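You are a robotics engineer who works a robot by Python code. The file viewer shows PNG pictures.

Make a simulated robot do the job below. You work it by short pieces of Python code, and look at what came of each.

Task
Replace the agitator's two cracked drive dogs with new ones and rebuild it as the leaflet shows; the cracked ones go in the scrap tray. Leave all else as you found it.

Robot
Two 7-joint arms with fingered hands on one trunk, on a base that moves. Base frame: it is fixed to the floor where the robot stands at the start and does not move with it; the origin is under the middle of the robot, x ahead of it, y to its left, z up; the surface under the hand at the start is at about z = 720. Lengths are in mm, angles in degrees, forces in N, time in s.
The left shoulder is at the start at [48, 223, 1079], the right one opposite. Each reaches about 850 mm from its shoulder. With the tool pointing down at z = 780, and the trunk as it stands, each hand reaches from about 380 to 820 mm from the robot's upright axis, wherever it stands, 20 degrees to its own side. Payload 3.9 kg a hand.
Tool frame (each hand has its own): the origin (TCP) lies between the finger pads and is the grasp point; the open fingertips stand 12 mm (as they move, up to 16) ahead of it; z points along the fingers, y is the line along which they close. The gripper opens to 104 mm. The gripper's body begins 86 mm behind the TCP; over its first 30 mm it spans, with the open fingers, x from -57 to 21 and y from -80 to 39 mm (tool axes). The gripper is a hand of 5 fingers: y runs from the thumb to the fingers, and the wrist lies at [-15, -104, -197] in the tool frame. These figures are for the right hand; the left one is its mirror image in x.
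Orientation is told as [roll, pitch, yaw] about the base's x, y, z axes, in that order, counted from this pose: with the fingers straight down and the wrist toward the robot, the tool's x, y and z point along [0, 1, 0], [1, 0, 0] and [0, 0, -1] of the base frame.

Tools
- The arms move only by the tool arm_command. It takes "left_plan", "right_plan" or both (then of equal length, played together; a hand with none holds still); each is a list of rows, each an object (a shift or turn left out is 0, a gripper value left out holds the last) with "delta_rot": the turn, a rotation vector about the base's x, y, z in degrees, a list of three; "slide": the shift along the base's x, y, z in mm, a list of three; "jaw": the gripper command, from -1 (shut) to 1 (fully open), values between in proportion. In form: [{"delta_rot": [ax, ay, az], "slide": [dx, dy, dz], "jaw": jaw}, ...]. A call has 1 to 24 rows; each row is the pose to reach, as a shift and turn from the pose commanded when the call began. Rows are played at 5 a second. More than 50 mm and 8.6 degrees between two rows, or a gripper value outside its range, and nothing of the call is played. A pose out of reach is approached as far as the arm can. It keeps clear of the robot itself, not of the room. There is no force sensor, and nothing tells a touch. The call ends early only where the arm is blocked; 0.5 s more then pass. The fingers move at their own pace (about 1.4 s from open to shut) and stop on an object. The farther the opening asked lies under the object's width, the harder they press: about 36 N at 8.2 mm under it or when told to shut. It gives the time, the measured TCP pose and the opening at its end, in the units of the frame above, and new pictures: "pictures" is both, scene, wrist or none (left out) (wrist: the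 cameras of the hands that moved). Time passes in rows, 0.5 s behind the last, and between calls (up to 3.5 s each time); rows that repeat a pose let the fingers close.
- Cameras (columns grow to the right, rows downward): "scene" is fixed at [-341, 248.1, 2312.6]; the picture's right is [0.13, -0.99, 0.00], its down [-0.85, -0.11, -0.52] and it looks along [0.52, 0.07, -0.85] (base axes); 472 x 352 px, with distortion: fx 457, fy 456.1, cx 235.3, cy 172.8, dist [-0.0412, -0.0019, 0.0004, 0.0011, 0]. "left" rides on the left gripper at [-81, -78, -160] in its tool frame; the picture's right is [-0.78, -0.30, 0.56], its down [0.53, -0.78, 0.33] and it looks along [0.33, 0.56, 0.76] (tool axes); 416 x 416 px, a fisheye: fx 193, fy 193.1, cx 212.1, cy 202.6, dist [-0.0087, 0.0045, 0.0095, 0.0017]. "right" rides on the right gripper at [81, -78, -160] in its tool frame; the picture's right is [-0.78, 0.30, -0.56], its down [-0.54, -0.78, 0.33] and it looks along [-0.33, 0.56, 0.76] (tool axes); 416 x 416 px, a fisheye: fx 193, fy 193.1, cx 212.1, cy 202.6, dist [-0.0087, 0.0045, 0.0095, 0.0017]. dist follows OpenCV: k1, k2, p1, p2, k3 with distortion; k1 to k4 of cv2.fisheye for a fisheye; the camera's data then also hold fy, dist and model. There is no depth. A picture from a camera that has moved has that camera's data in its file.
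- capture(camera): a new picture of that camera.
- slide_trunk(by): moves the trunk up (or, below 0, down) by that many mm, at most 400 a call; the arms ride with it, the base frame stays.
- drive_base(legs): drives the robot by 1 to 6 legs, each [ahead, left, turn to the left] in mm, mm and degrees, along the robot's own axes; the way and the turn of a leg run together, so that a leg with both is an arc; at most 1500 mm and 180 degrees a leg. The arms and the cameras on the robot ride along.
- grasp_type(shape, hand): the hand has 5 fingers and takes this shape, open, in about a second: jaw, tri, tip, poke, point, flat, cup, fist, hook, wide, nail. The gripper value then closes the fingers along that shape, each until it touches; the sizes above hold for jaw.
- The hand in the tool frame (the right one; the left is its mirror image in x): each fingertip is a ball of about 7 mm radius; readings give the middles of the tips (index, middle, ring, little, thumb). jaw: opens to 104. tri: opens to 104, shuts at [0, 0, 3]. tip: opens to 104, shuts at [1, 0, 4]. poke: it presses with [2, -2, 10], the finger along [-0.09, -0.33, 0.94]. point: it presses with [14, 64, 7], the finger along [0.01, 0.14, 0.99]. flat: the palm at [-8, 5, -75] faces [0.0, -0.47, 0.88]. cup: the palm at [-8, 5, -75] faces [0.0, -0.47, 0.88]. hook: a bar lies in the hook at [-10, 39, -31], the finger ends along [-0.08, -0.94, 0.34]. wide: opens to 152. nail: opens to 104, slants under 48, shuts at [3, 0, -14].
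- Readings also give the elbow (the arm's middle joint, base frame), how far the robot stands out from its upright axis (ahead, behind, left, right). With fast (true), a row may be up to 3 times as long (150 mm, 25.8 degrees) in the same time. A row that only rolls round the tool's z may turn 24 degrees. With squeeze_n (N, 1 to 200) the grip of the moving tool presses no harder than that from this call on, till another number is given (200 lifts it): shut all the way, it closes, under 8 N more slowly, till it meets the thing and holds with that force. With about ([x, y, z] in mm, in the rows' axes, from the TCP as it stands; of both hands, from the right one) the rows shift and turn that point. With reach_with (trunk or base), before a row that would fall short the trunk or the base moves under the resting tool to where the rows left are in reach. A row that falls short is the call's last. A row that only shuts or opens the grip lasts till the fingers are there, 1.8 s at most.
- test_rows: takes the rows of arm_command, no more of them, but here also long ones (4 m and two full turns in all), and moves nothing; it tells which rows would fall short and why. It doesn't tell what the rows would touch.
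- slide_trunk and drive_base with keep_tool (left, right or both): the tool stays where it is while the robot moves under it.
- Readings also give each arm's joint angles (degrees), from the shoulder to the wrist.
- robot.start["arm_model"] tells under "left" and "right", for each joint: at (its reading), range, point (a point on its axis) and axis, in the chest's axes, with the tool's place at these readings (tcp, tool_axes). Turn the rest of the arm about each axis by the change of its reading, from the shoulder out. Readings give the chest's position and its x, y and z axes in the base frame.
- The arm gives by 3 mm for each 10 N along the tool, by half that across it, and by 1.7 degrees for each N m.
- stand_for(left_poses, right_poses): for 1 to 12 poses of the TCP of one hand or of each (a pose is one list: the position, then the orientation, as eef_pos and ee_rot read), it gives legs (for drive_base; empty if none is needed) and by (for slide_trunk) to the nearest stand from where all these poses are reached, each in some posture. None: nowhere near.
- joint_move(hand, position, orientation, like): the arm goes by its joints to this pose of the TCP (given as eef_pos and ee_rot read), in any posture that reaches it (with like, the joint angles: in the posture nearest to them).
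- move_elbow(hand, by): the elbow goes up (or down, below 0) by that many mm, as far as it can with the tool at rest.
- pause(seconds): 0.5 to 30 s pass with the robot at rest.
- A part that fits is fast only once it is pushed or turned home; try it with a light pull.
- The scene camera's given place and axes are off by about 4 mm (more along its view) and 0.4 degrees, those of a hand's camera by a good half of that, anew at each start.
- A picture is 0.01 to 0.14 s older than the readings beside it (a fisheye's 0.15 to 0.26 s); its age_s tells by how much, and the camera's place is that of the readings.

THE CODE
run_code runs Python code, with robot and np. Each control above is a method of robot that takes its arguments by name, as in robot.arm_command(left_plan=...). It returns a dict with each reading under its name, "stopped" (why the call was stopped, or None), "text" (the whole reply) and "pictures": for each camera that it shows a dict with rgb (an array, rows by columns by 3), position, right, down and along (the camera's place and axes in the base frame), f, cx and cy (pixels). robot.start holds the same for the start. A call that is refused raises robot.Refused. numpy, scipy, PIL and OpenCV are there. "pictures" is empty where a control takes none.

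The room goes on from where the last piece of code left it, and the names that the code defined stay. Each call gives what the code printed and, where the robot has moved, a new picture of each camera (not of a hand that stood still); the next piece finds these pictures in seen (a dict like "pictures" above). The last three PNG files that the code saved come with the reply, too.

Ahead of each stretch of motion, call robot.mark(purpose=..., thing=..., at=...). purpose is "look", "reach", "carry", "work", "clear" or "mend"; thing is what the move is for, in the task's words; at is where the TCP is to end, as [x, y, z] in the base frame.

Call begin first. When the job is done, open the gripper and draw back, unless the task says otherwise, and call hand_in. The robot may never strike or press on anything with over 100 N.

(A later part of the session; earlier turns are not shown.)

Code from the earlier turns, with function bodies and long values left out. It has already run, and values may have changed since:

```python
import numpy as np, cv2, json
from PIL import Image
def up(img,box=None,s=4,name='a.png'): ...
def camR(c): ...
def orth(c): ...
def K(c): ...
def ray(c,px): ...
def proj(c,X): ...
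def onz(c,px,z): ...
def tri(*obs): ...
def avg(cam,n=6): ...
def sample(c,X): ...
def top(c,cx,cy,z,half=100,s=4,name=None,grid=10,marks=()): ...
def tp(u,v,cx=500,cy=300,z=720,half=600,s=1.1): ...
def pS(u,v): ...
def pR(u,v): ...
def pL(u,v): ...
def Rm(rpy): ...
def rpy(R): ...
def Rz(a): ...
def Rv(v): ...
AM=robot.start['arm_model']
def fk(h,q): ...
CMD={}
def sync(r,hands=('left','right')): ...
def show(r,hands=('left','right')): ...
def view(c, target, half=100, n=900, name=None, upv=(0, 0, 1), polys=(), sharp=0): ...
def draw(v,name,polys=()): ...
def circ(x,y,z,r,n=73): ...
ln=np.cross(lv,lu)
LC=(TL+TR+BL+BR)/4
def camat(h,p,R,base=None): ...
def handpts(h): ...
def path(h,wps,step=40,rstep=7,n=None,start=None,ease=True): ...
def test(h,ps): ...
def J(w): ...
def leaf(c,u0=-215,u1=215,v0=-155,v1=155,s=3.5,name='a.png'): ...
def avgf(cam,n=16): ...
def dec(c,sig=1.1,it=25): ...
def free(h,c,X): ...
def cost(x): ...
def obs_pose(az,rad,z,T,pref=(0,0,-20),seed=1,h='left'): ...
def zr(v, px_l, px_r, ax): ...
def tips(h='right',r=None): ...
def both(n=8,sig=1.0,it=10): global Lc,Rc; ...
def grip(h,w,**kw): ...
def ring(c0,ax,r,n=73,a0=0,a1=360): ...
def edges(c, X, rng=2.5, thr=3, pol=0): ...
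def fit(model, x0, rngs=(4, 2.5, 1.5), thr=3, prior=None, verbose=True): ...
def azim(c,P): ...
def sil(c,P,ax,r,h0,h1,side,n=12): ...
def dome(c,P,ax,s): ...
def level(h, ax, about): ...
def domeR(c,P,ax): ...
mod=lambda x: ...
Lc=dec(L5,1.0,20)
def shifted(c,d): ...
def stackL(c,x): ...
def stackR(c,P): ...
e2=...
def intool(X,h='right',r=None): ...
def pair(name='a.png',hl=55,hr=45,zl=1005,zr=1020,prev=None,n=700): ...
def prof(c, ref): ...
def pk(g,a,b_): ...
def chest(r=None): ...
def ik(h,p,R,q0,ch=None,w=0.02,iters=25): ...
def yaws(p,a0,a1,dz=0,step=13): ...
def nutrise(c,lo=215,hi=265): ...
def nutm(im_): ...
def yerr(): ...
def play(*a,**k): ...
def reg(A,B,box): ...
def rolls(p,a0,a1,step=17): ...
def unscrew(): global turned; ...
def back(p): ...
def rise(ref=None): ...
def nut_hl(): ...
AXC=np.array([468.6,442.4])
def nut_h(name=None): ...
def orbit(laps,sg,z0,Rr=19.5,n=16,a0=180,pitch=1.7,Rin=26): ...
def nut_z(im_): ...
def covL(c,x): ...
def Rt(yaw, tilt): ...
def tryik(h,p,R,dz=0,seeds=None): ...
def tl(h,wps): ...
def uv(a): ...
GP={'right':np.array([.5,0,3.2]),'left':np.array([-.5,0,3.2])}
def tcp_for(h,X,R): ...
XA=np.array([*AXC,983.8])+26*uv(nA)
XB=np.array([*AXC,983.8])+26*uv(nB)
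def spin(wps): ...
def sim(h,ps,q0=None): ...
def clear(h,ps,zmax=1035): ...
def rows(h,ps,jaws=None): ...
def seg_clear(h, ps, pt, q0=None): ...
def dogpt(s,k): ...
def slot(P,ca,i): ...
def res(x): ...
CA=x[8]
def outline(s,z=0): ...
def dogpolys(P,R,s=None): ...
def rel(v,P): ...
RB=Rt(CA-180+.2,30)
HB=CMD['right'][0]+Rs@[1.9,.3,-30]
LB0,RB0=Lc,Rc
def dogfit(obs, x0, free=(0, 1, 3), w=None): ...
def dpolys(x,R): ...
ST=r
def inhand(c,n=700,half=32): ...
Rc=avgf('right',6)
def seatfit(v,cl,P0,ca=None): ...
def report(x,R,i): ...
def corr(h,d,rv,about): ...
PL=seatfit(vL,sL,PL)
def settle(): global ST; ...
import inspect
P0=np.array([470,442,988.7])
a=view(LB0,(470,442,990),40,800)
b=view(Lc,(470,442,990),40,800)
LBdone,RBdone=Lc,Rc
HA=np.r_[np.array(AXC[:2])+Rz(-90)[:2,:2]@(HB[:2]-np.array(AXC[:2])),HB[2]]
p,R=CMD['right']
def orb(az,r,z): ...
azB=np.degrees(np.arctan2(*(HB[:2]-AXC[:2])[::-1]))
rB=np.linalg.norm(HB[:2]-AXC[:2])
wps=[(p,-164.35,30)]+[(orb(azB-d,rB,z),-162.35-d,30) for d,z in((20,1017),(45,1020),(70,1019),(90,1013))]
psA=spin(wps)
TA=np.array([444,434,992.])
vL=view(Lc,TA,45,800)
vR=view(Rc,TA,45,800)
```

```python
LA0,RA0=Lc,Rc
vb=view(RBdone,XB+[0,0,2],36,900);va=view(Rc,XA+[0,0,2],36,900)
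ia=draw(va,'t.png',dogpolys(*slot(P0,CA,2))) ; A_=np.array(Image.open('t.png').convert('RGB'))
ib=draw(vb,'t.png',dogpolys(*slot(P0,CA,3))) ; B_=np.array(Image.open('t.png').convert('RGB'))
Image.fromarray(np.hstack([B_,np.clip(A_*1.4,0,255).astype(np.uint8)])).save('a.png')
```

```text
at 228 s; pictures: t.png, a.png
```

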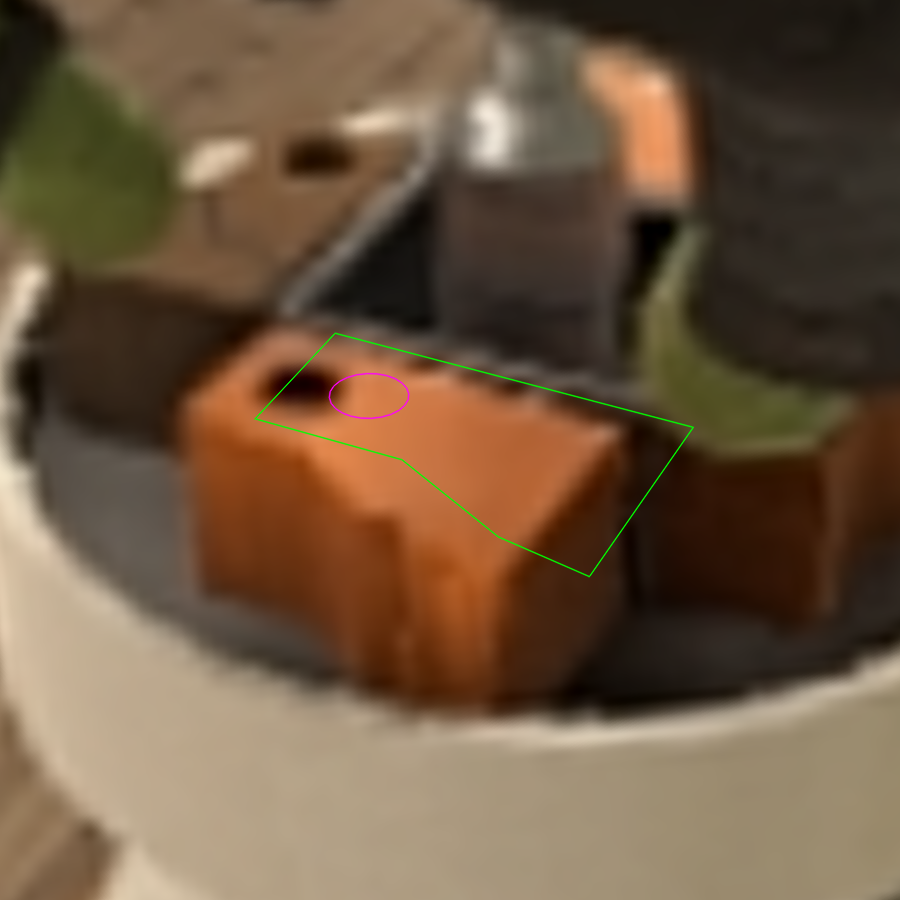

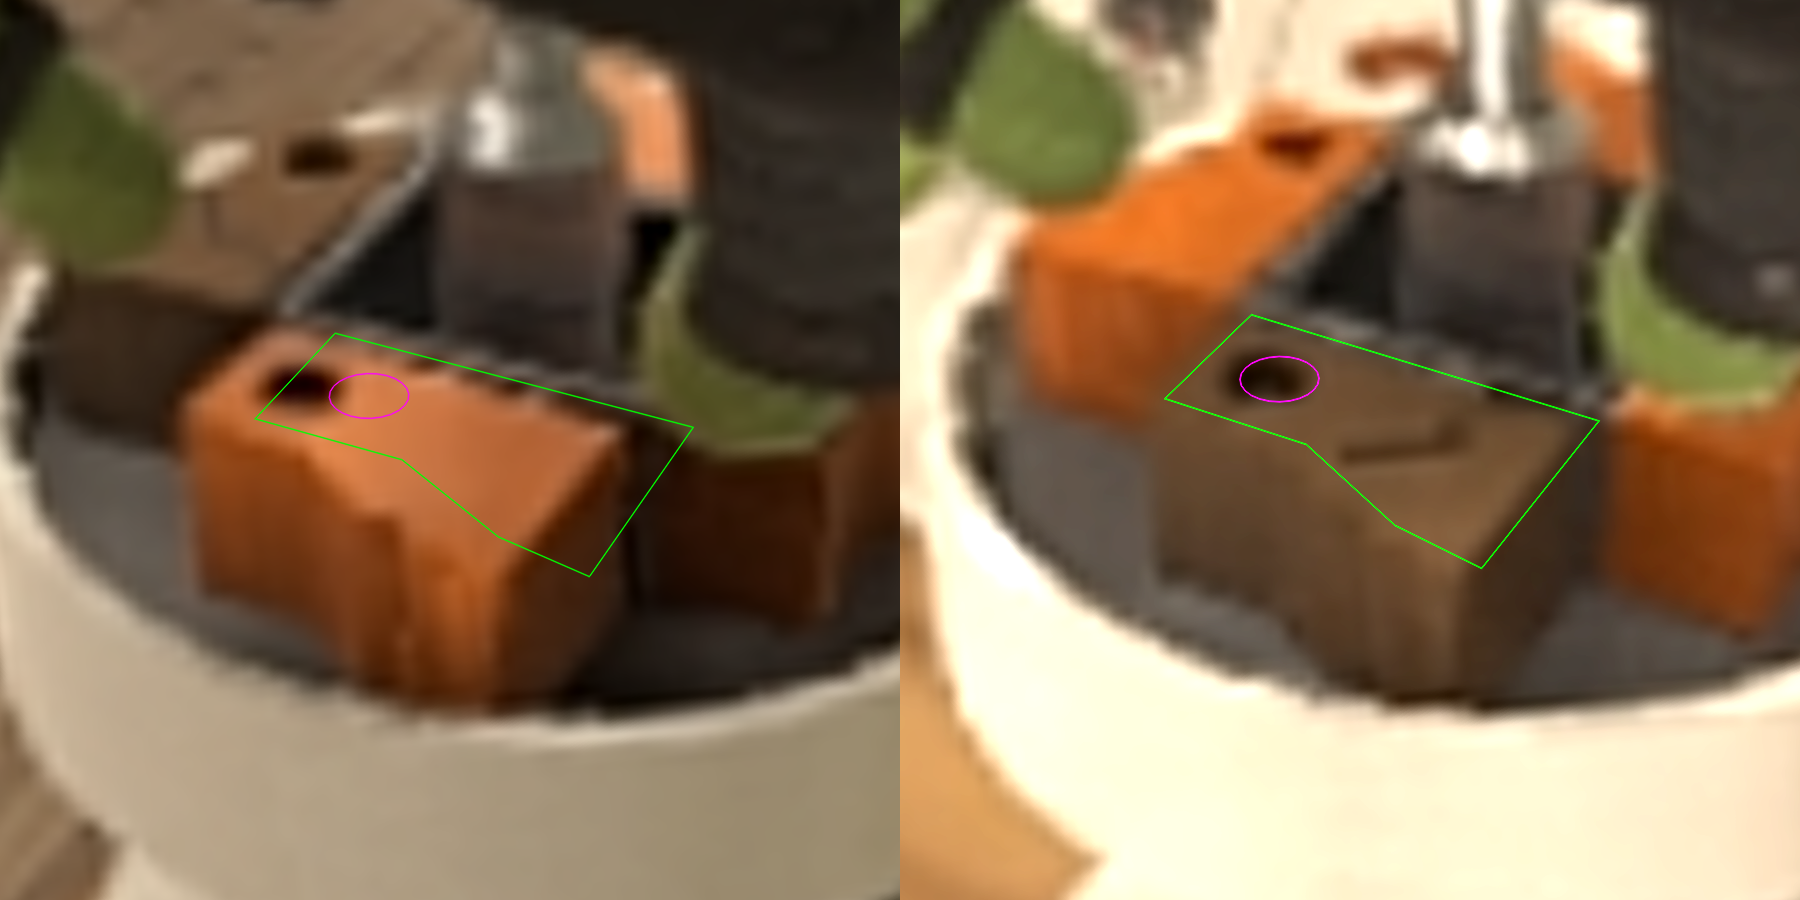

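```python
p,R=CMD['right']
ps=path('right',[(HA,R)],step=6)
play({'right':ps})
grip('right',20,squeeze_n=12)
yerr()
both(8,1.0,15)
vL=view(Lc,TA,45,800);vR=view(Rc,TA,45,800)
Image.fromarray(np.hstack([vL['rgb'],vR['rgb']])).save('a.png')
```

```text
right [441.5, 429.9, 987.7] [-29.8, 0.3, 107.8] w 39.9 q [86.1, 16.8, -67.0, 113.5, -118.0, 74.5, 172.1] el [475.8, 40.3, 1055.2]
t 229.2 stopped None base [47.8, 221.0, 17.2] chest [50.1, 221.3, 1104.9]
 err [ 0.71 -4.06 -1.12] [-0.35  0.1   0.15]
right [441.6, 429.9, 987.9] [-29.8, 0.3, 107.8] w 29.0 q [86.1, 16.8, -67.0, 113.5, -118.0, 74.5, 172.1] el [475.5, 39.0, 1057.1]
t 230.5 stopped None base [47.8, 221.0, 17.2] chest [50.1, 221.3, 1104.9]
 err [ 0.81 -4.06 -0.92] [-0.35  0.1   0.15]
yaw err 0.15 fk 0.12 pos err [ 0.81 -4.06 -0.92] w 29.0 [[0.0, 20.8, 3.5], [-7.8, -4.1, -54.2], [0.1, -21.5, 1.5]]
at 231 s; pictures: scene, right, a.png
```

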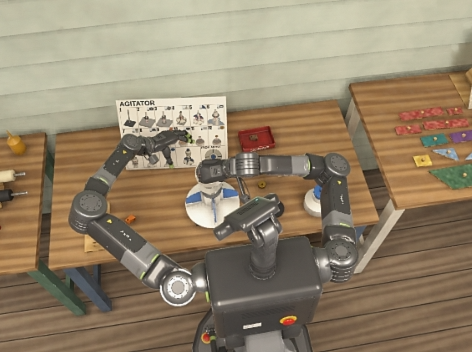

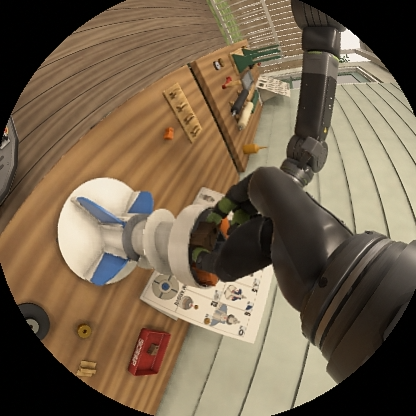

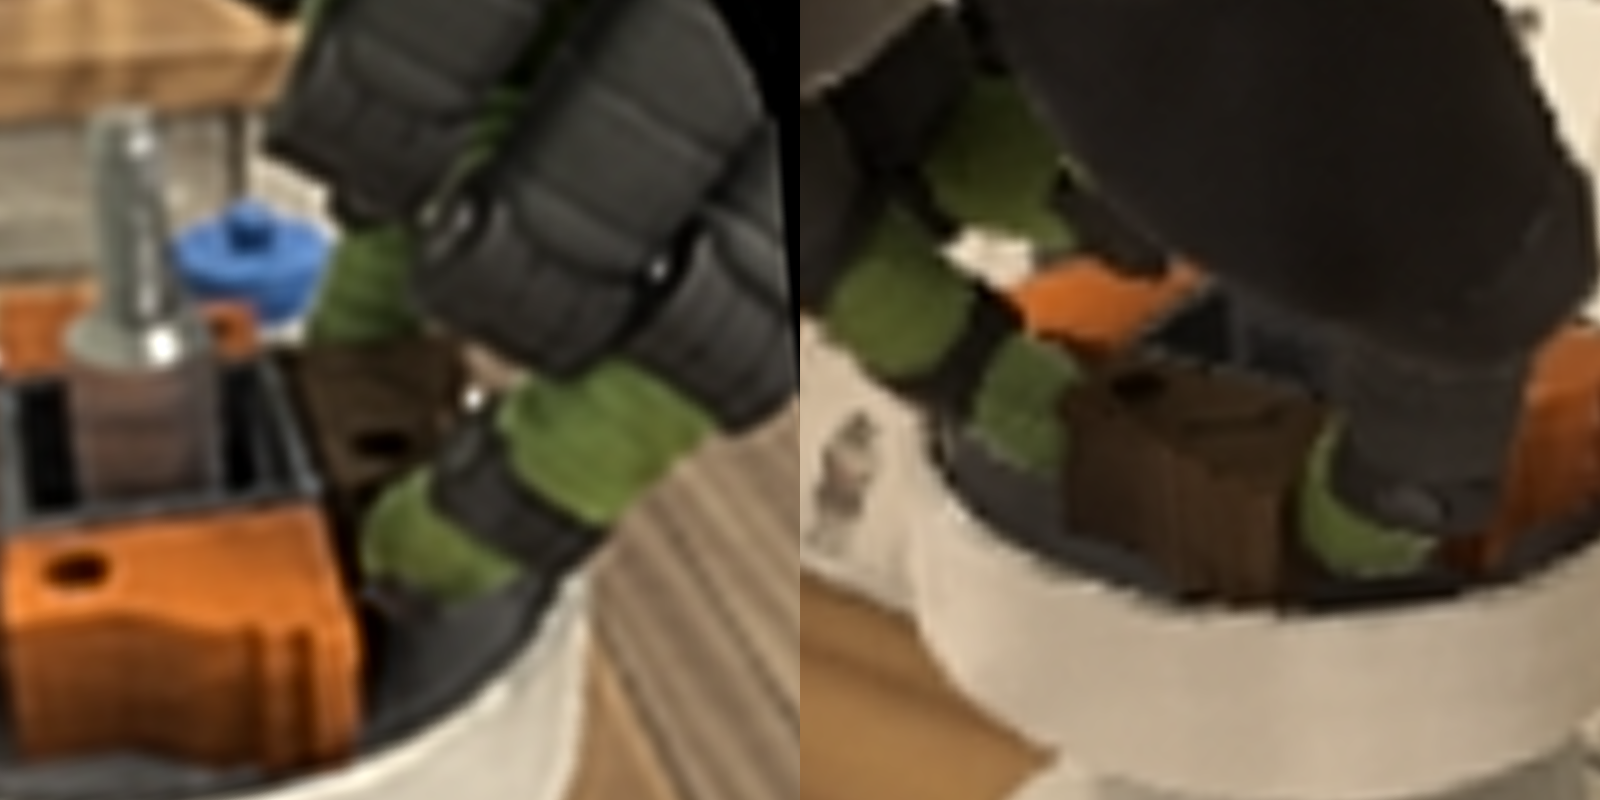

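```python
p,R=CMD['right'];y0=-252.35
DROP2=np.array([808,285,741.])
up=[(p+[0,0,d],R) for d in (1.5,4,8,13,19,26,34)]
CMDs=CMD['right']
way=spin([(p+[0,0,34],y0,30),(np.array([445,405,1052.]),y0+2,31),(np.array([520,345,1040.]),-248,34),(np.array([690,295,900.]),-248,42),(np.array([800,286,800.]),-250,46),(DROP2+[0,0,30],-250,46)])
print(len(way));test('right',up+way)
for o,pp in list(zip(sim('right',up+way),up+way))[6::2]: print(pp[0].round(),o[0].round(),round(o[1],1),round(o[2],1),o[3].round())
vt=view(Rc,(807,309,735),110,700,'a.png')
```

```text
14
every row is in reach
right fingertips at the last pose, as now bent (base frame): [[804.0, 302.0, 769.0], [779.0, 268.0, 815.0], [786.0, 267.0, 832.0], [789.0, 268.0, 844.0], [817.0, 263.0, 770.0]]
[ 441.  434. 1023.] [  75.    5.  -48.  112. -125.   93.  163.] 0.0 0.0 [455.  95. 996.]
[ 449.  396. 1052.] [  77.   10.  -43.  115. -118.   96.  160.] 0.0 0.0 [ 465.   69. 1008.]
[ 522.  344. 1039.] [  73.   22.  -39.  112. -112.   89.  144.] 0.0 0.0 [465.  -3. 996.]
[588. 318. 999.] [  68.   28.  -38.  106. -111.   80.  130.] 0.0 0.0 [451. -42. 975.]
[653. 301. 935.] [  62.   31.  -39.   96. -111.   69.  115.] 0.0 0.0 [436. -61. 951.]
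[721. 292. 876.] [  60.   29.  -40.   79. -107.   59.   97.] 0.0 0.0 [433. -49. 941.]
[789. 287. 819.] [  62.   22.  -39.   55. -101.   52.   76.] 0.0 0.0 [441.  -8. 943.]
[808. 285. 771.] [ 64.  16. -38.  39. -95.  49.  61.] 0.0 0.0 [443.  22. 945.]
at 231 s; pictures: scene, a.png
```

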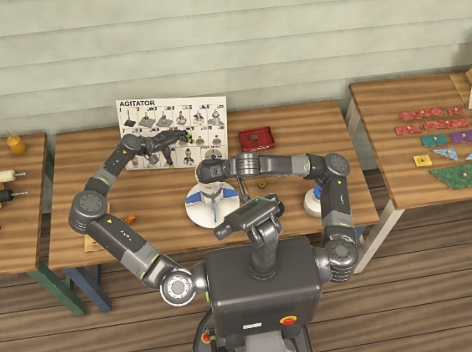

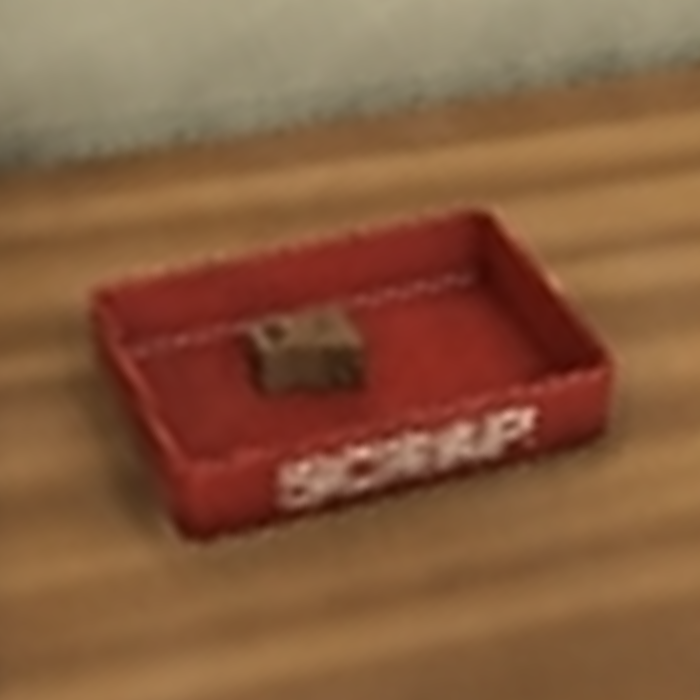

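```python
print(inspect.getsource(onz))
C=np.array([onz(vt,u,w,750) for u,w in((90,295),(482,205),(615,365),(185,468))]);print(C)
cen=C.mean(0);e1=uv(110)[:2];e2=uv(20)[:2]
loc=lambda P:np.array([(np.array(P)[:2]-cen[:2])@e1,(np.array(P)[:2]-cen[:2])@e2]).round(1)
print(cen,[loc(c) for c in C])
D=[onz(vt,u,w,739) for u,w in((248,322),(338,308),(362,345),(265,352))];print([loc(d) for d in D])
D=[onz(vt,u,w,722) for u,w in((262,392),(362,385))];print([loc(d) for d in D])
print(loc(DROP2),loc([804,322]))
```

```text
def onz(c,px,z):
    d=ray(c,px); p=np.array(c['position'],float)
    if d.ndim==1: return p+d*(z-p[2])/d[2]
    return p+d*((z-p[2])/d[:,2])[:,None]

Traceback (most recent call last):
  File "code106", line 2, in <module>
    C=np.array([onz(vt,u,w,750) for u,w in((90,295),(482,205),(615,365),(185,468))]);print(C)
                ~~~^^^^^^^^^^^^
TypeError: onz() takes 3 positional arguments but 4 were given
at 231 s; pictures: none, as the robot has not moved
```

```python
C=np.array([onz(vt,(u,w),750) for u,w in((90,295),(482,205),(615,365),(185,468))]);print(C)
cen=C.mean(0);e1=uv(110)[:2];e2=uv(20)[:2]
loc=lambda P:np.array([(np.array(P)[:2]-cen[:2])@e1,(np.array(P)[:2]-cen[:2])@e2]).round(1)
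print(cen,[loc(c) for c in C])
D=[onz(vt,(u,w),739) for u,w in((248,322),(338,308),(362,345),(265,352))];print([loc(d) for d in D])
D=[onz(vt,(u,w),722) for u,w in((262,392),(362,385))];print([loc(d) for d in D])
print(loc(DROP2),loc([804,322]))
```

```text
[[815.83 390.23 750.  ]
 [868.41 264.19 750.  ]
 [778.3  230.13 750.  ]
 [731.13 355.02 750.  ]]
[798.42 309.89 750.  ] [array([69.5, 43.8]), array([-66.9,  50.1]), array([-68.1, -46.2]), array([ 65.4, -47.8])]
[array([23.2, 27.6]), array([-6.2, 25. ]), array([-6.4,  3.5]), array([23.2, 10.5])]
[array([23.9, 12.7]), array([-7. ,  5.1])]
[-26.7   0.5] [9.5 9.4]
at 231 s; pictures: none, as the robot has not moved
```

```python
DROP2=np.array([792,287,739.5])
way=spin([(p+[0,0,34],y0,30),(np.array([445,405,1052.]),y0+2,31),(np.array([520,345,1040.]),-248,33),(np.array([680,295,915.]),-248,37),(np.array([780,287,815.]),-250,40),(DROP2+[0,0,42],-250,40)])
test('right',up+way+[(DROP2,way[-1][1])])
robot.mark(purpose='carry',thing='second cracked drive dog to the scrap tray',at=DROP2.tolist())
play({'right':up})
both(4,1.0,15)
vL=view(Lc,TA+[0,0,10],55,800);vR=view(Rc,TA+[0,0,10],55,800)
Image.fromarray(np.hstack([vL['rgb'],vR['rgb']])).save('a.png')
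```

```text
every row is in reach
right fingertips at the last pose, as now bent (base frame): [[788.0, 304.0, 737.0], [767.0, 271.0, 787.0], [776.0, 271.0, 803.0], [780.0, 273.0, 815.0], [801.0, 265.0, 739.0]]
right [440.7, 433.6, 1024.0] [-29.8, 0.3, 107.8] w 29.0 q [89.8, 15.3, -64.0, 111.4, -114.0, 77.2, 171.6] el [478.8, 47.5, 1075.2]
t 232.4 stopped None base [47.8, 221.1, 17.2] chest [50.1, 221.3, 1104.9]
 err [-0.09 -0.36  1.18] [-0.35  0.1   0.15]
at 232 s; pictures: scene, right, a.png
```

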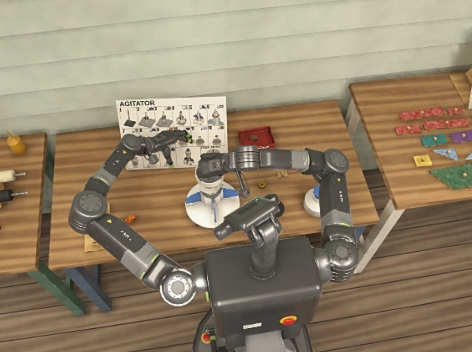

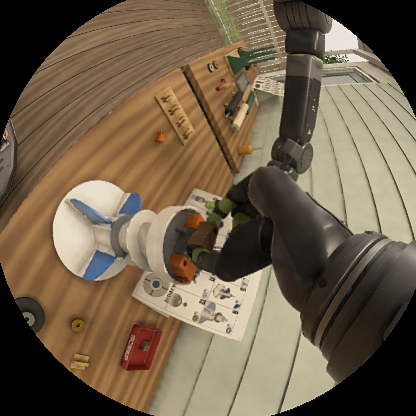

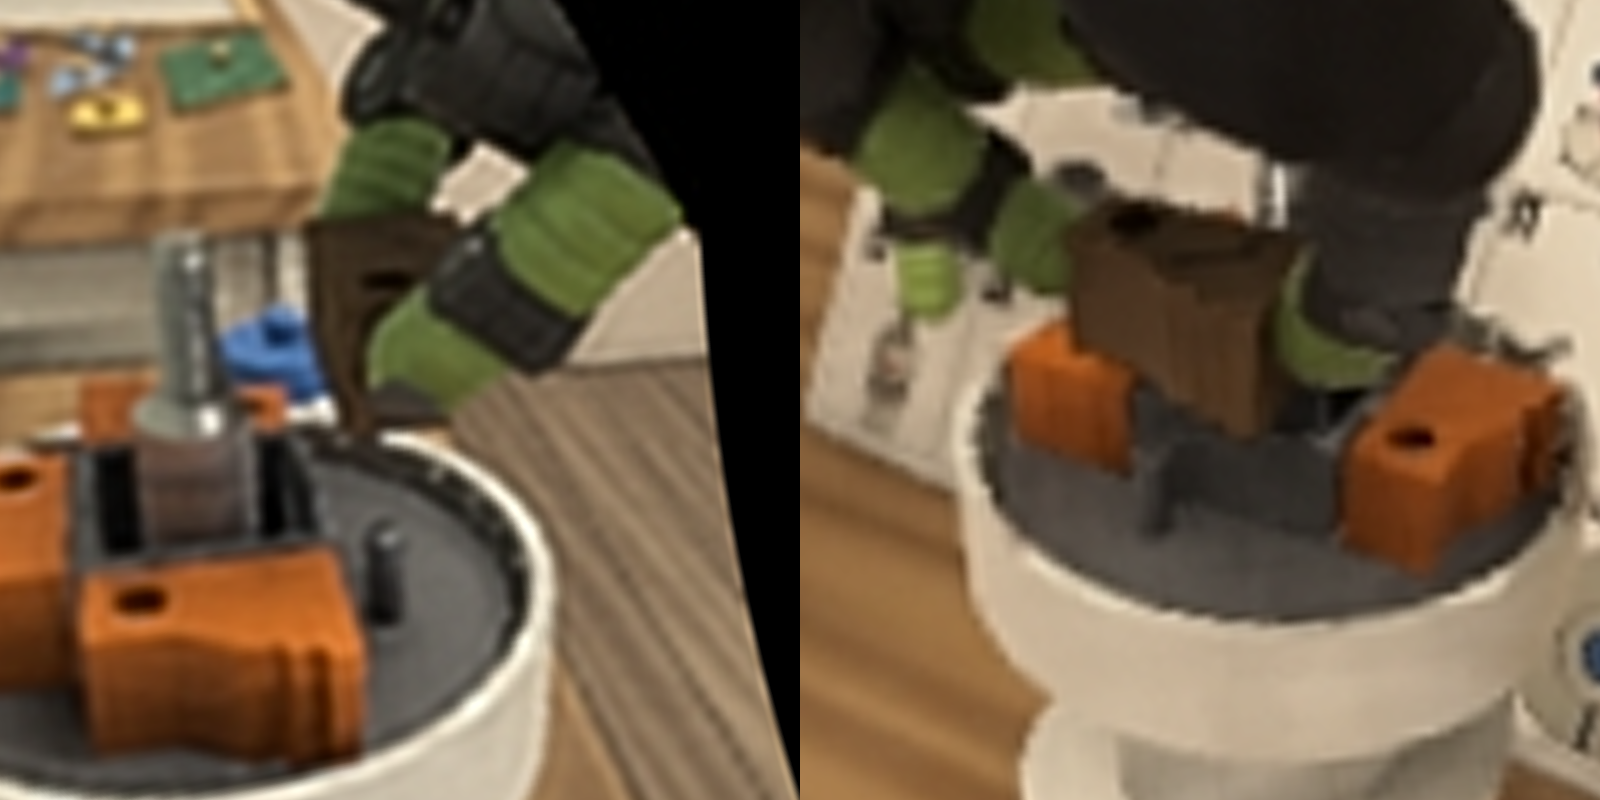

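```python
RA_up=Rc;LA_up=Lc
play({'right':way})
Rc=avgf('right',3)
vt=view(Rc,(795,300,745),90,800,'a.png')
print(tips('right'))
```

```text
right [792.8, 284.0, 782.7] [-39.8, 0.2, 109.8] w 29.0 q [68.5, 20.4, -51.6, 41.9, -87.4, 50.3, 71.3] el [449.4, 6.2, 968.2]
t 236.0 stopped None base [47.8, 221.0, 17.2] chest [49.5, 220.8, 1106.4]
 err [ 0.8 -3.   1.2] [-0.26  0.12 -0.2 ]
[[787.87 304.32 779.94]
 [764.09 270.55 832.94]
 [771.88 272.57 849.26]
 [778.52 273.09 860.47]
 [800.92 264.07 781.56]]
at 236 s; pictures: scene, right, a.png
```

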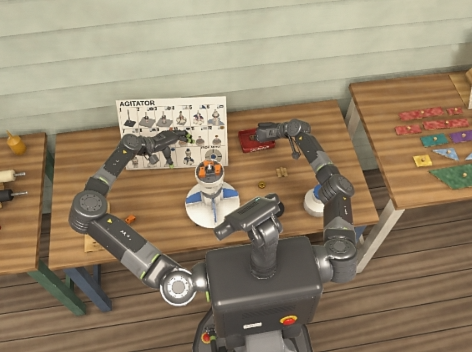

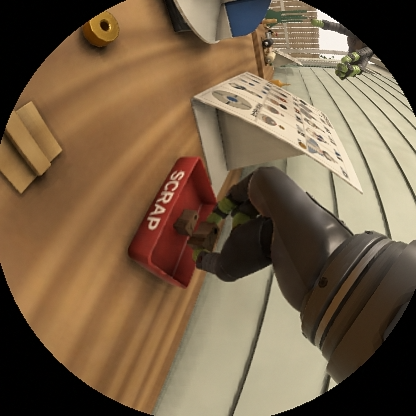

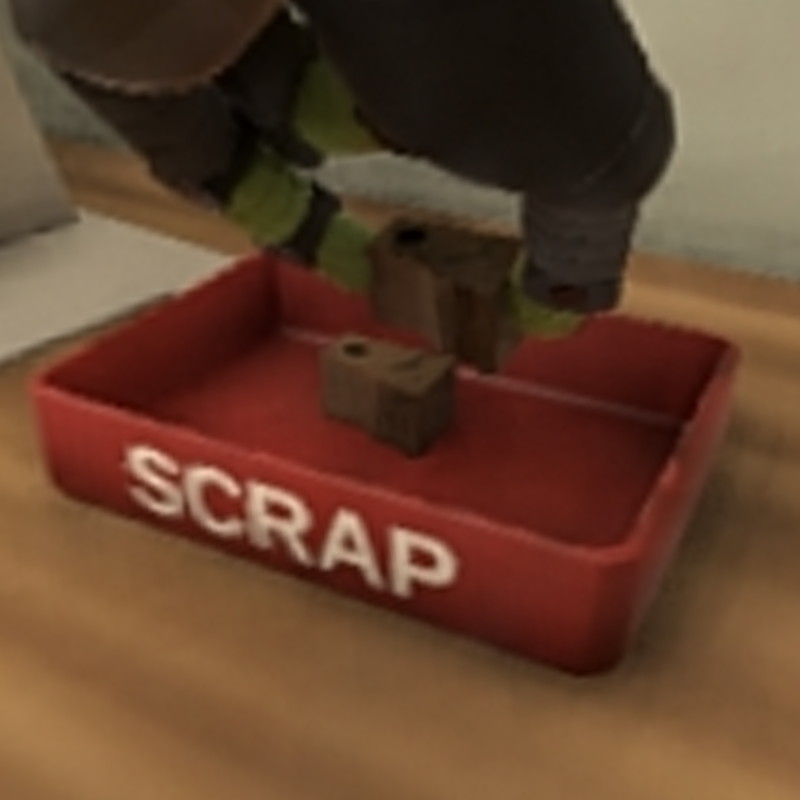

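```python
C=np.array([onz(vt,(u,w),750) for u,w in((30,385),(262,250),(742,340),(615,560))]);print(C)
cen=C.mean(0)
print(cen,[loc(c) for c in C])
D=[onz(vt,(u,w),722) for u,w in((325,418),(420,457),(455,418))];print([loc(d) for d in D])
print(loc(ST['right_eef_pos']),[loc(t) for t in tips('right')[[0,4]]])
o=sim('right',[(DROP2,CMD['right'][1])])[0];el=o[3];wr=DROP2+CMD['right'][1]@[-15,-104,-197]
print(el,wr,[ (round(np.linalg.norm(el+(wr-el)*s-[534,37,845]))) for s in np.linspace(0,1,9)])
```

```text
[[732.42 352.19 750.  ]
 [818.44 387.45 750.  ]
 [870.17 260.68 750.  ]
 [779.68 228.53 750.  ]]
[800.18 307.21 750.  ] [array([ 65.4, -48.3]), array([69.2, 44.6]), array([-67.7,  49.9]), array([-66.9, -46.2])]
[array([27.1, 10.6]), array([-3.7,  5.7]), array([-3., 27.])]
[-19.3 -14.9] [array([  1.5, -12.6]), array([-40.8, -14.1])]
[447.7   27.49 956.64] [719.38 149.89 900.05] [141, 117, 101, 99, 110, 131, 159, 191, 224]
at 236 s; pictures: none, as the robot has not moved
```

```python
p,R=CMD['right']
play({'right':path('right',[(np.array([792,286.5,740.3]),R)],step=12)})
robot.mark(purpose='clear',thing='second cracked drive dog',at=[760,270,840])
p,R=CMD['right']
play({'right':[(p,R),(p+[0,0,.5],R),(p+[0,0,3],R),(p+[0,0,12],R),(p+[-2,-1,30],R),(p+[-8,-3,60],R),(p+[-18,-6,90],R),(p+[-26,-9,110],R)]},{'right':J(39)})
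Rc=avgf('right',3)
vt=view(Rc,(795,300,745),90,800,'a.png')
```

```text
right [794.9, 284.2, 740.5] [-39.8, 0.2, 109.8] w 29.0 q [66.8, 16.6, -49.9, 33.4, -84.8, 48.6, 62.3] el [445.4, 27.8, 959.6]
t 237.3 stopped None base [47.8, 221.0, 17.2] chest [49.5, 221.0, 1106.4]
 err [ 2.9 -2.3  0.2] [-0.26  0.12 -0.2 ]
right [765.5, 273.0, 851.1] [-39.8, 0.3, 109.8] w 39.8 q [70.1, 30.0, -54.6, 62.3, -91.4, 52.7, 88.7] el [451.3, -45.2, 988.4]
t 240.3 stopped None base [47.8, 221.1, 17.2] chest [49.4, 220.7, 1106.4]
 err [-0.5 -4.5  0.8] [-0.35  0.09 -0.2 ]
at 240 s; pictures: scene, right, a.png
```

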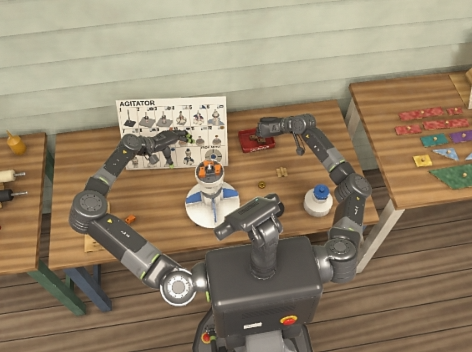

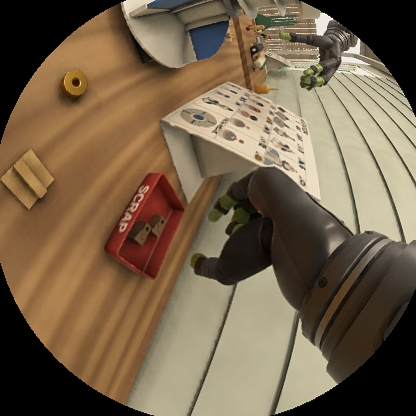

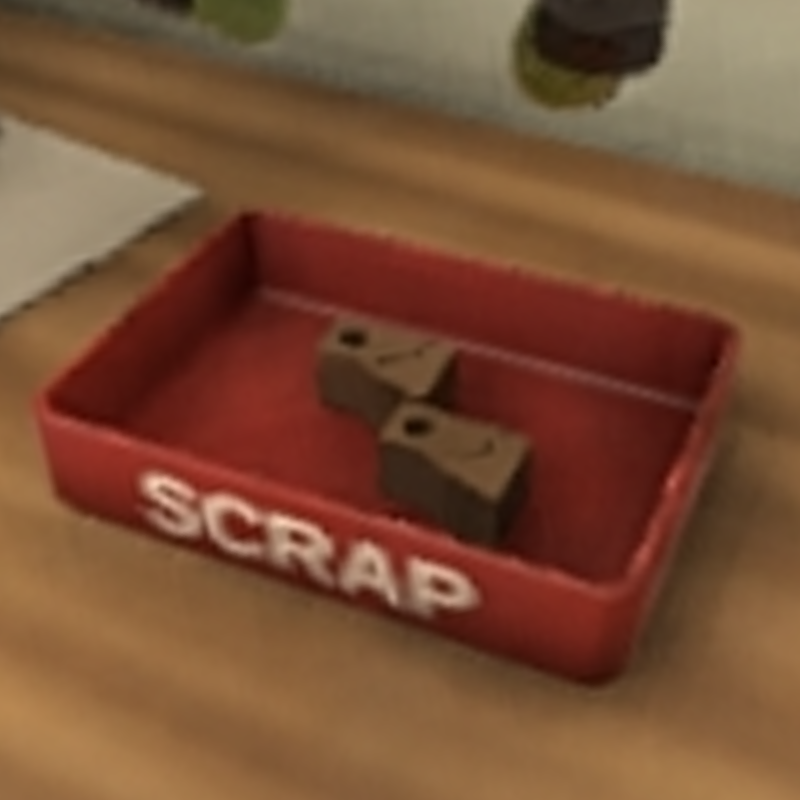

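```python
Sc=avgf('scene',8)
TL=np.array([367,747,730.])
vs=view(Sc,TL,120,600);vr=view(RA0,TL,120,600);vr2=view(RA_up,TL,120,600)
Image.fromarray(np.hstack([vs['rgb'],vr['rgb'],vr2['rgb']])).save('a.png')
vs=view(dec(Sc,1.0,10),TL,35,600);vr=view(RA0,TL,35,600);vr2=view(RA_up,TL,35,600)
Image.fromarray(np.hstack([vs['rgb'],vr['rgb'],vr2['rgb']])).save('b.png')
print(PL,GP,ST['left_joint angles'],ST['left_eef_pos'],ST['left_ee_rot'],CMD['left'][0],LC,ln)
```

```text
[471.65 441.25 989.5 ] {'right': array([0.5, 0. , 3.2]), 'left': array([-0.5,  0. ,  3.2])} [-62.9, 133.7, 52.1, 79.7, -9.9, 38.7, 120.3] [554.0, 559.8, 942.9] [-17.2, -18.4, -32.3] [553.44 562.58 941.54] [702.35 634.21 846.02] [-0.84 -0.16  0.51]
at 240 s; pictures: a.png, b.png
```

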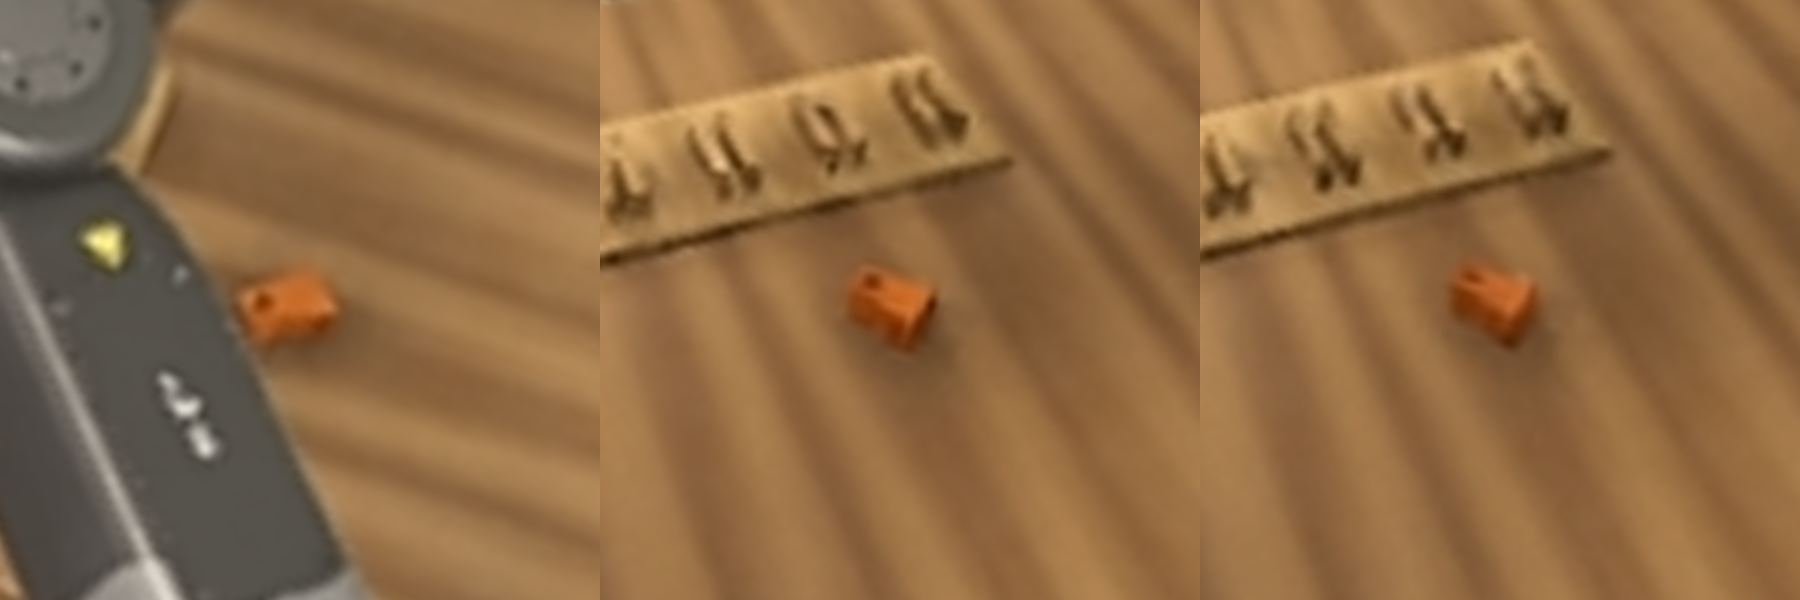

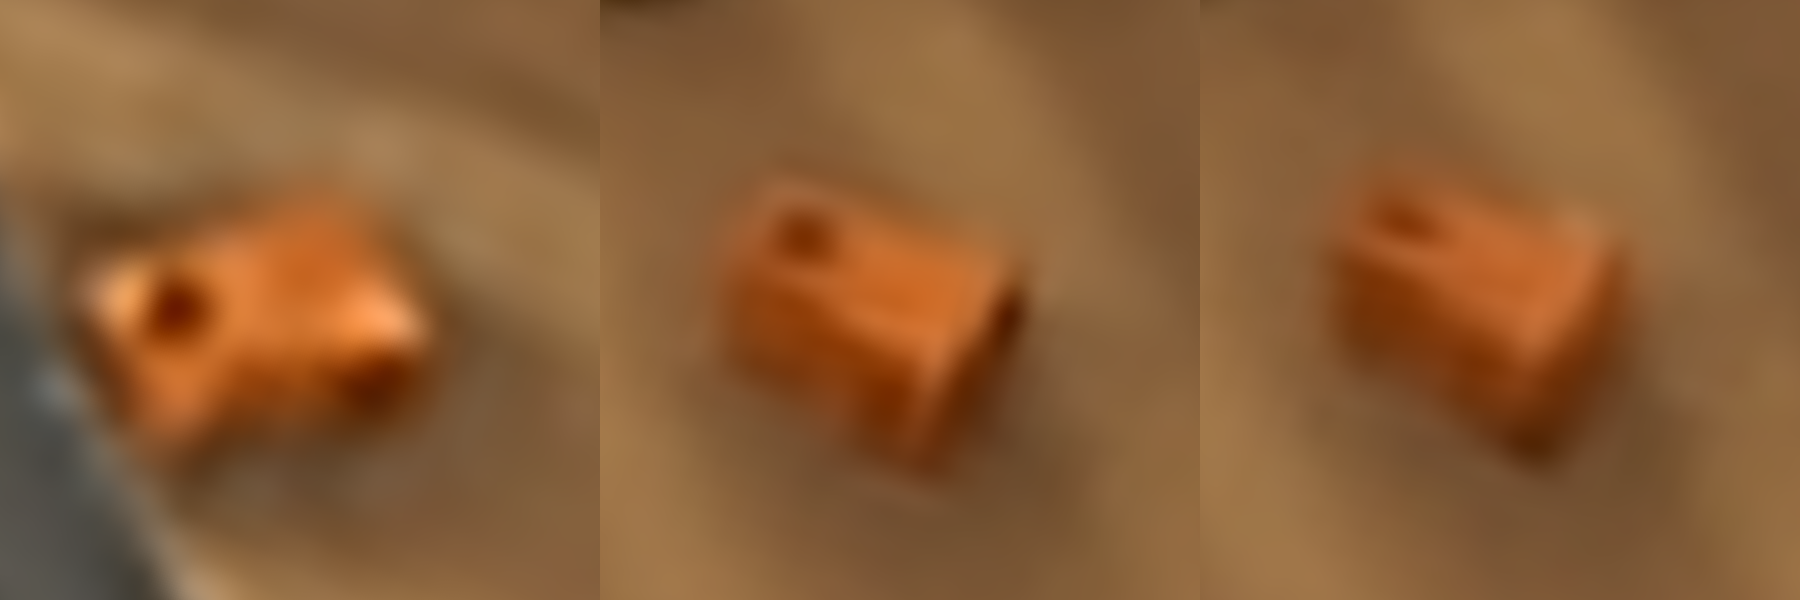

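```python
vs=view(dec(Sc,1.0,10),TL,35,600);vr=view(RA0,TL,35,600)
xl,Rl=dogfit([(vr,'hole',205,238),(vr,'ni',178,178),(vr,'wi',425,255),(vr,'wo',335,355),(vr,'no',120,255),(vr,'wob',325,475),(vs,'hole',178,305),(vs,'ni',80,283),(vs,'wi',345,185),(vs,'wo',432,325)],[367,747,737,-125,0,0],free=(0,1,3))
for tilt in (-30,-22):
  RL=Rt(xl[3]+90,tilt);HL=np.r_[xl[:2],775]
  ps=path('left',[(np.array([470,660,900.]),None),(HL,RL)]) if 0 else path('left',[(HL,RL)])
  print(len(ps));test('left',ps)
  o=sim('left',ps)
  for k in range(0,len(ps),1): print(ps[k][0].round(),o[k][0].round(),round(o[k][1],1),round(o[k][2],1),o[k][3].round())
  ps2=path('left',[(np.array([390,600,1010.]),Rt(-60,tilt)),(np.array([440,434,1020.]),Rt(-72.5,tilt))],start=(HL,RL))
  o2=sim('left',ps2,o[-1][0])
  for k in range(0,len(ps2),2): print(ps2[k][0].round(),o2[k][0].round(),round(o2[k][1],1),round(o2[k][2],1),o2[k][3].round())
  print(o2[-1])
```

```text
dog [ 362.23  748.66  737.   -121.1     0.      0.  ] rms mm 1.44
10
every row is in reach
left fingertips at the last pose, as now bent (base frame): [[411.0, 713.0, 772.0], [420.0, 726.0, 779.0], [427.0, 736.0, 791.0], [426.0, 741.0, 815.0], [313.0, 778.0, 776.0]]
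[546. 570. 935.] [-61. 133.  47.  81.  -7.  37. 116.] 0.0 0.0 [ 166.  727. 1184.]
[525. 590. 917.] [-56. 131.  41.  87.  -8.  33. 113.] 0.0 0.0 [ 147.  733. 1194.]
[503. 612. 897.] [-52. 128.  35.  92. -11.  27. 110.] 0.0 0.0 [ 128.  738. 1201.]
[480. 634. 878.] [-48. 126.  28.  97. -15.  21. 108.] 0.0 0.0 [ 109.  743. 1206.]
[458. 656. 858.] [-44. 124.  22. 101. -19.  15. 106.] 0.0 0.0 [  93.  746. 1209.]
[435. 678. 839.] [-41. 122.  15. 105. -22.   8. 104.] 0.0 0.0 [  80.  748. 1211.]
[413. 699. 819.] [-39. 121.   8. 109. -26.   1. 101.] 0.0 0.0 [  69.  750. 1211.]
[390. 721. 799.] [-38. 120.   2. 111. -28.  -6.  98.] 0.0 0.0 [  60.  752. 1207.]
[370. 741. 782.] [-38. 118.  -2. 112. -31. -13.  94.] 0.0 0.0 [  52.  756. 1200.]
[362. 749. 775.] [-38. 117.  -3. 113. -31. -15.  92.] 0.0 0.0 [  49.  757. 1196.]
[362. 745. 791.] [-33. 118.  -6. 114. -30. -13.  92.] 0.0 0.0 [  42.  754. 1207.]
[365. 719. 876.] [-13. 123. -15. 120. -29.  -2.  92.] 0.0 0.0 [  12.  729. 1264.]
[372. 681. 948.] [ -2. 128. -13. 123. -27.  10.  94.] 0.0 0.0 [ -11.  705. 1299.]
[382. 636. 995.] [  1. 131.  -6. 124. -26.  18.  96.] 0.0 0.0 [ -16.  692. 1313.]
[ 393.  586. 1012.] [ -2. 132.   4. 126. -27.  20.  99.] 0.0 0.0 [  -1.  689. 1319.]
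[ 412.  521. 1018.] [ -9. 138.  16. 127. -27.  16. 104.] 0.0 0.0 [  39.  675. 1336.]
[ 436.  447. 1020.] [-17. 146.  28. 126. -28.  12. 111.] 1.2 0.5 [  91.  648. 1350.]
(array([-19.05, 146.  ,  30.27, 125.27, -31.03,  11.45, 115.54]), np.float64(5.023953208097992), np.float64(1.7772568862091698), array([  97.89,  649.53, 1346.96]))
10
every row is in reach
left fingertips at the last pose, as now bent (base frame): [[411.0, 713.0, 772.0], [420.0, 726.0, 778.0], [428.0, 738.0, 788.0], [429.0, 745.0, 811.0], [313.0, 778.0, 775.0]]
[546. 570. 935.] [-61. 133.  47.  81.  -7.  38. 116.] 0.0 0.0 [ 166.  727. 1184.]
[525. 590. 917.] [-57. 131.  41.  86.  -7.  34. 113.] 0.0 0.0 [ 149.  733. 1192.]
[503. 612. 897.] [-53. 128.  35.  90. -10.  30. 110.] 0.0 0.0 [ 130.  738. 1198.]
[480. 634. 878.] [-50. 126.  29.  95. -13.  25. 108.] 0.0 0.0 [ 113.  743. 1202.]
[458. 656. 858.] [-46. 124.  24.  98. -16.  20. 106.] 0.0 0.0 [  96.  747. 1204.]
[435. 678. 839.] [-43. 122.  18. 102. -19.  15. 104.] 0.0 0.0 [  81.  750. 1204.]
[413. 699. 819.] [-41. 120.  12. 104. -22.  10. 101.] 0.0 0.0 [  68.  753. 1203.]
[390. 721. 799.] [-39. 118.   6. 106. -26.   4.  99.] 0.0 0.0 [  56.  755. 1200.]
[370. 741. 782.] [-38. 116.   1. 108. -28.  -1.  96.] 0.0 0.0 [  46.  758. 1194.]
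[362. 749. 775.] [-38. 116.  -0. 108. -29.  -3.  94.] 0.0 0.0 [  42.  759. 1191.]
[362. 745. 791.] [-33. 116.  -3. 109. -28.  -1.  94.] 0.0 0.0 [  38.  756. 1203.]
[365. 719. 876.] [-14. 122. -11. 115. -27.  10.  95.] 0.0 0.0 [  14.  733. 1258.]
[372. 681. 948.] [ -5. 127.  -9. 117. -25.  20.  97.] 0.0 0.0 [  -3.  711. 1292.]
[382. 636. 995.] [ -2. 130.  -1. 118. -25.  28. 100.] 0.0 0.0 [  -4.  699. 1307.]
[ 393.  586. 1012.] [ -6. 131.   9. 120. -25.  30. 102.] 0.0 0.0 [  13.  696. 1312.]
[ 412.  521. 1018.] [-14. 136.  21. 121. -26.  26. 107.] 0.0 0.0 [  52.  683. 1325.]
[ 436.  447. 1020.] [-22. 144.  33. 120. -28.  23. 115.] 0.0 0.0 [ 104.  660. 1335.]
(array([-23.92, 145.16,  35.72, 119.34, -30.07,  22.9 , 117.92]), np.float64(0.001962511617108676), np.float64(0.0003285861205230139), array([ 114.72,  657.61, 1333.82]))
at 240 s; pictures: scene
```

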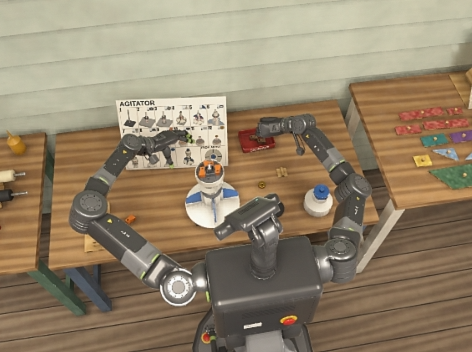

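```python
def family(h,p,R,n=120,seed=0):
    rg=np.random.default_rng(seed);lim=np.array(AM[h]['range']);out=[]
    for _ in range(n):
        q,e,er,el=ik(h,p,R,lim[:,0]+rg.random(7)*(lim[:,1]-lim[:,0]),w=0,iters=40)
        if e<.5 and er<.3 and not any(np.abs(q-o[0]).max()<14 for o in out): out.append((q,el))
    return sorted(out,key=lambda o:(o[0][5]>0,o[1][2]))
print(AM['left']['range'])
for nm,P_,R_ in (('table',[362,749,735],Rt(-33,-28)),('seat',[441,434,1000],Rt(-72.5,-28))):
    print(nm)
    for q,el in family('left',P_,R_): print(q.round(),el.round())
```

```text
[[-66.0, 170.0], [-23.0, 147.0], [-147.0, 147.0], [2.0, 144.0], [-164.0, 164.0], [-115.0, 115.0], [-172.0, 172.0]]
table
[ 14.   9.  35. 107.  38. -88. -85.] [ 61. 524. 787.]
[  30.   -7.   54.  107.   19. -100. -108.] [169. 462. 810.]
[ -3.  53.   4. 107.  60. -50. -51.] [-68. 690. 905.]
[ -1.  69. -11. 107.  62. -34. -38.] [-65. 736. 983.]
[  7.  77. -26. 107.  61. -26. -30.] [ -53.  752. 1020.]
[ 19.  80. -41. 107.  59. -22. -25.] [ -44.  759. 1041.]
[  90.  -11.  120.  107.  -36.  -90. -171.] [ 343.  497. 1059.]
[ 42.  83. -67. 107.  55. -19. -18.] [ -34.  764. 1060.]
[ 65.  83. -92. 107.  52. -16. -12.] [ -27.  767. 1073.]
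[  80.   83. -109.  107.   48.  -15.   -7.] [ -21.  768. 1081.]
[  98.   82. -129.  107.   42.  -13.    2.] [ -13.  770. 1093.]
[ 111.   79. -144.  107.   31.  -11.   15.] [  -3.  771. 1106.]
[-62. 103.  27. 107.  18.  -9.  30.] [   7.  771. 1118.]
[-57. 106.  19. 107.  -1.  -9.  52.] [  19.  770. 1131.]
[107.   4. 140. 107. -50. -73. 171.] [ 320.  572. 1152.]
[  10.   16.   30.  107. -137.   83.  101.] [ 29. 550. 793.]
[  32.   -9.   56.  107. -163.  101.   70.] [180. 458. 816.]
[  -0.   39.   13.  107. -125.   62.  119.] [-49. 643. 852.]
[ 67. -18.  95. 107. 163. 101.  31.] [311. 449. 948.]
[   5.   76.  -23.  107. -119.   27.  149.] [ -55.  750. 1015.]
[ 84. -14. 113. 107. 149.  93.  14.] [ 340.  480. 1030.]
[  57.   83.  -84.  107. -127.   17.  166.] [ -29.  766. 1069.]
[  75.   83. -103.  107. -130.   15.  171.] [ -23.  768. 1078.]
[ 107.   80. -139.  107. -144.   11. -171.] [  -7.  770. 1101.]
[ 99.  -4. 130. 107. 137.  82.  -0.] [ 338.  531. 1109.]
[ -62.  103.   26.  107. -163.    9. -149.] [   8.  771. 1118.]
[ -54.  108.   14.  107.  163.    9. -110.] [  30.  769. 1141.]
[-51. 130.  -6. 107. 119.  26. -49.] [ 124.  740. 1200.]
[-55. 144. -16. 107. 118.  40. -35.] [ 193.  701. 1214.]
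seat
[  54.   13.  -15.  125.   61. -113.  -39.] [240. 586. 903.]
[ 64.  34. -33. 125.  74. -91. -29.] [202. 684. 971.]
[ 78.  46. -52. 125.  81. -74. -25.] [ 176.  727. 1041.]
[108.  53. -88. 125.  90. -52. -23.] [ 145.  744. 1149.]
[-60. 127.  78. 125.  93. -44. -24.] [ 136.  739. 1187.]
[ 129.   51. -112.  125.   97.  -38.  -24.] [ 131.  732. 1216.]
[-45. 131.  61. 125.  99. -34. -25.] [ 127.  724. 1237.]
[-32. 138.  44. 125. 111. -22. -33.] [ 120.  693. 1292.]
[ 155.   36. -146.  125.  130.  -14.  -48.] [ 117.  662. 1328.]
[  54.   13.  -14.  125. -120.  114.  141.] [241. 582. 902.]
[  65.   35.  -34.  125. -106.   89.  151.] [200. 688. 976.]
[  77.   45.  -50.  125. -100.   75.  155.] [ 177.  725. 1036.]
[ 92.  51. -69. 125. -95.  62. 156.] [ 159.  742. 1096.]
[107.  53. -87. 125. -90.  52. 157.] [ 145.  745. 1146.]
[ 131.   50. -115.  125.  -82.   36.  155.] [ 129.  729. 1225.]
[-37. 134.  50. 125. -75.  27. 151.] [ 122.  708. 1270.]
[-25. 145.  34. 125. -48.  13. 130.] [ 117.  661. 1330.]
at 240 s; pictures: none, as the robot has not moved
```

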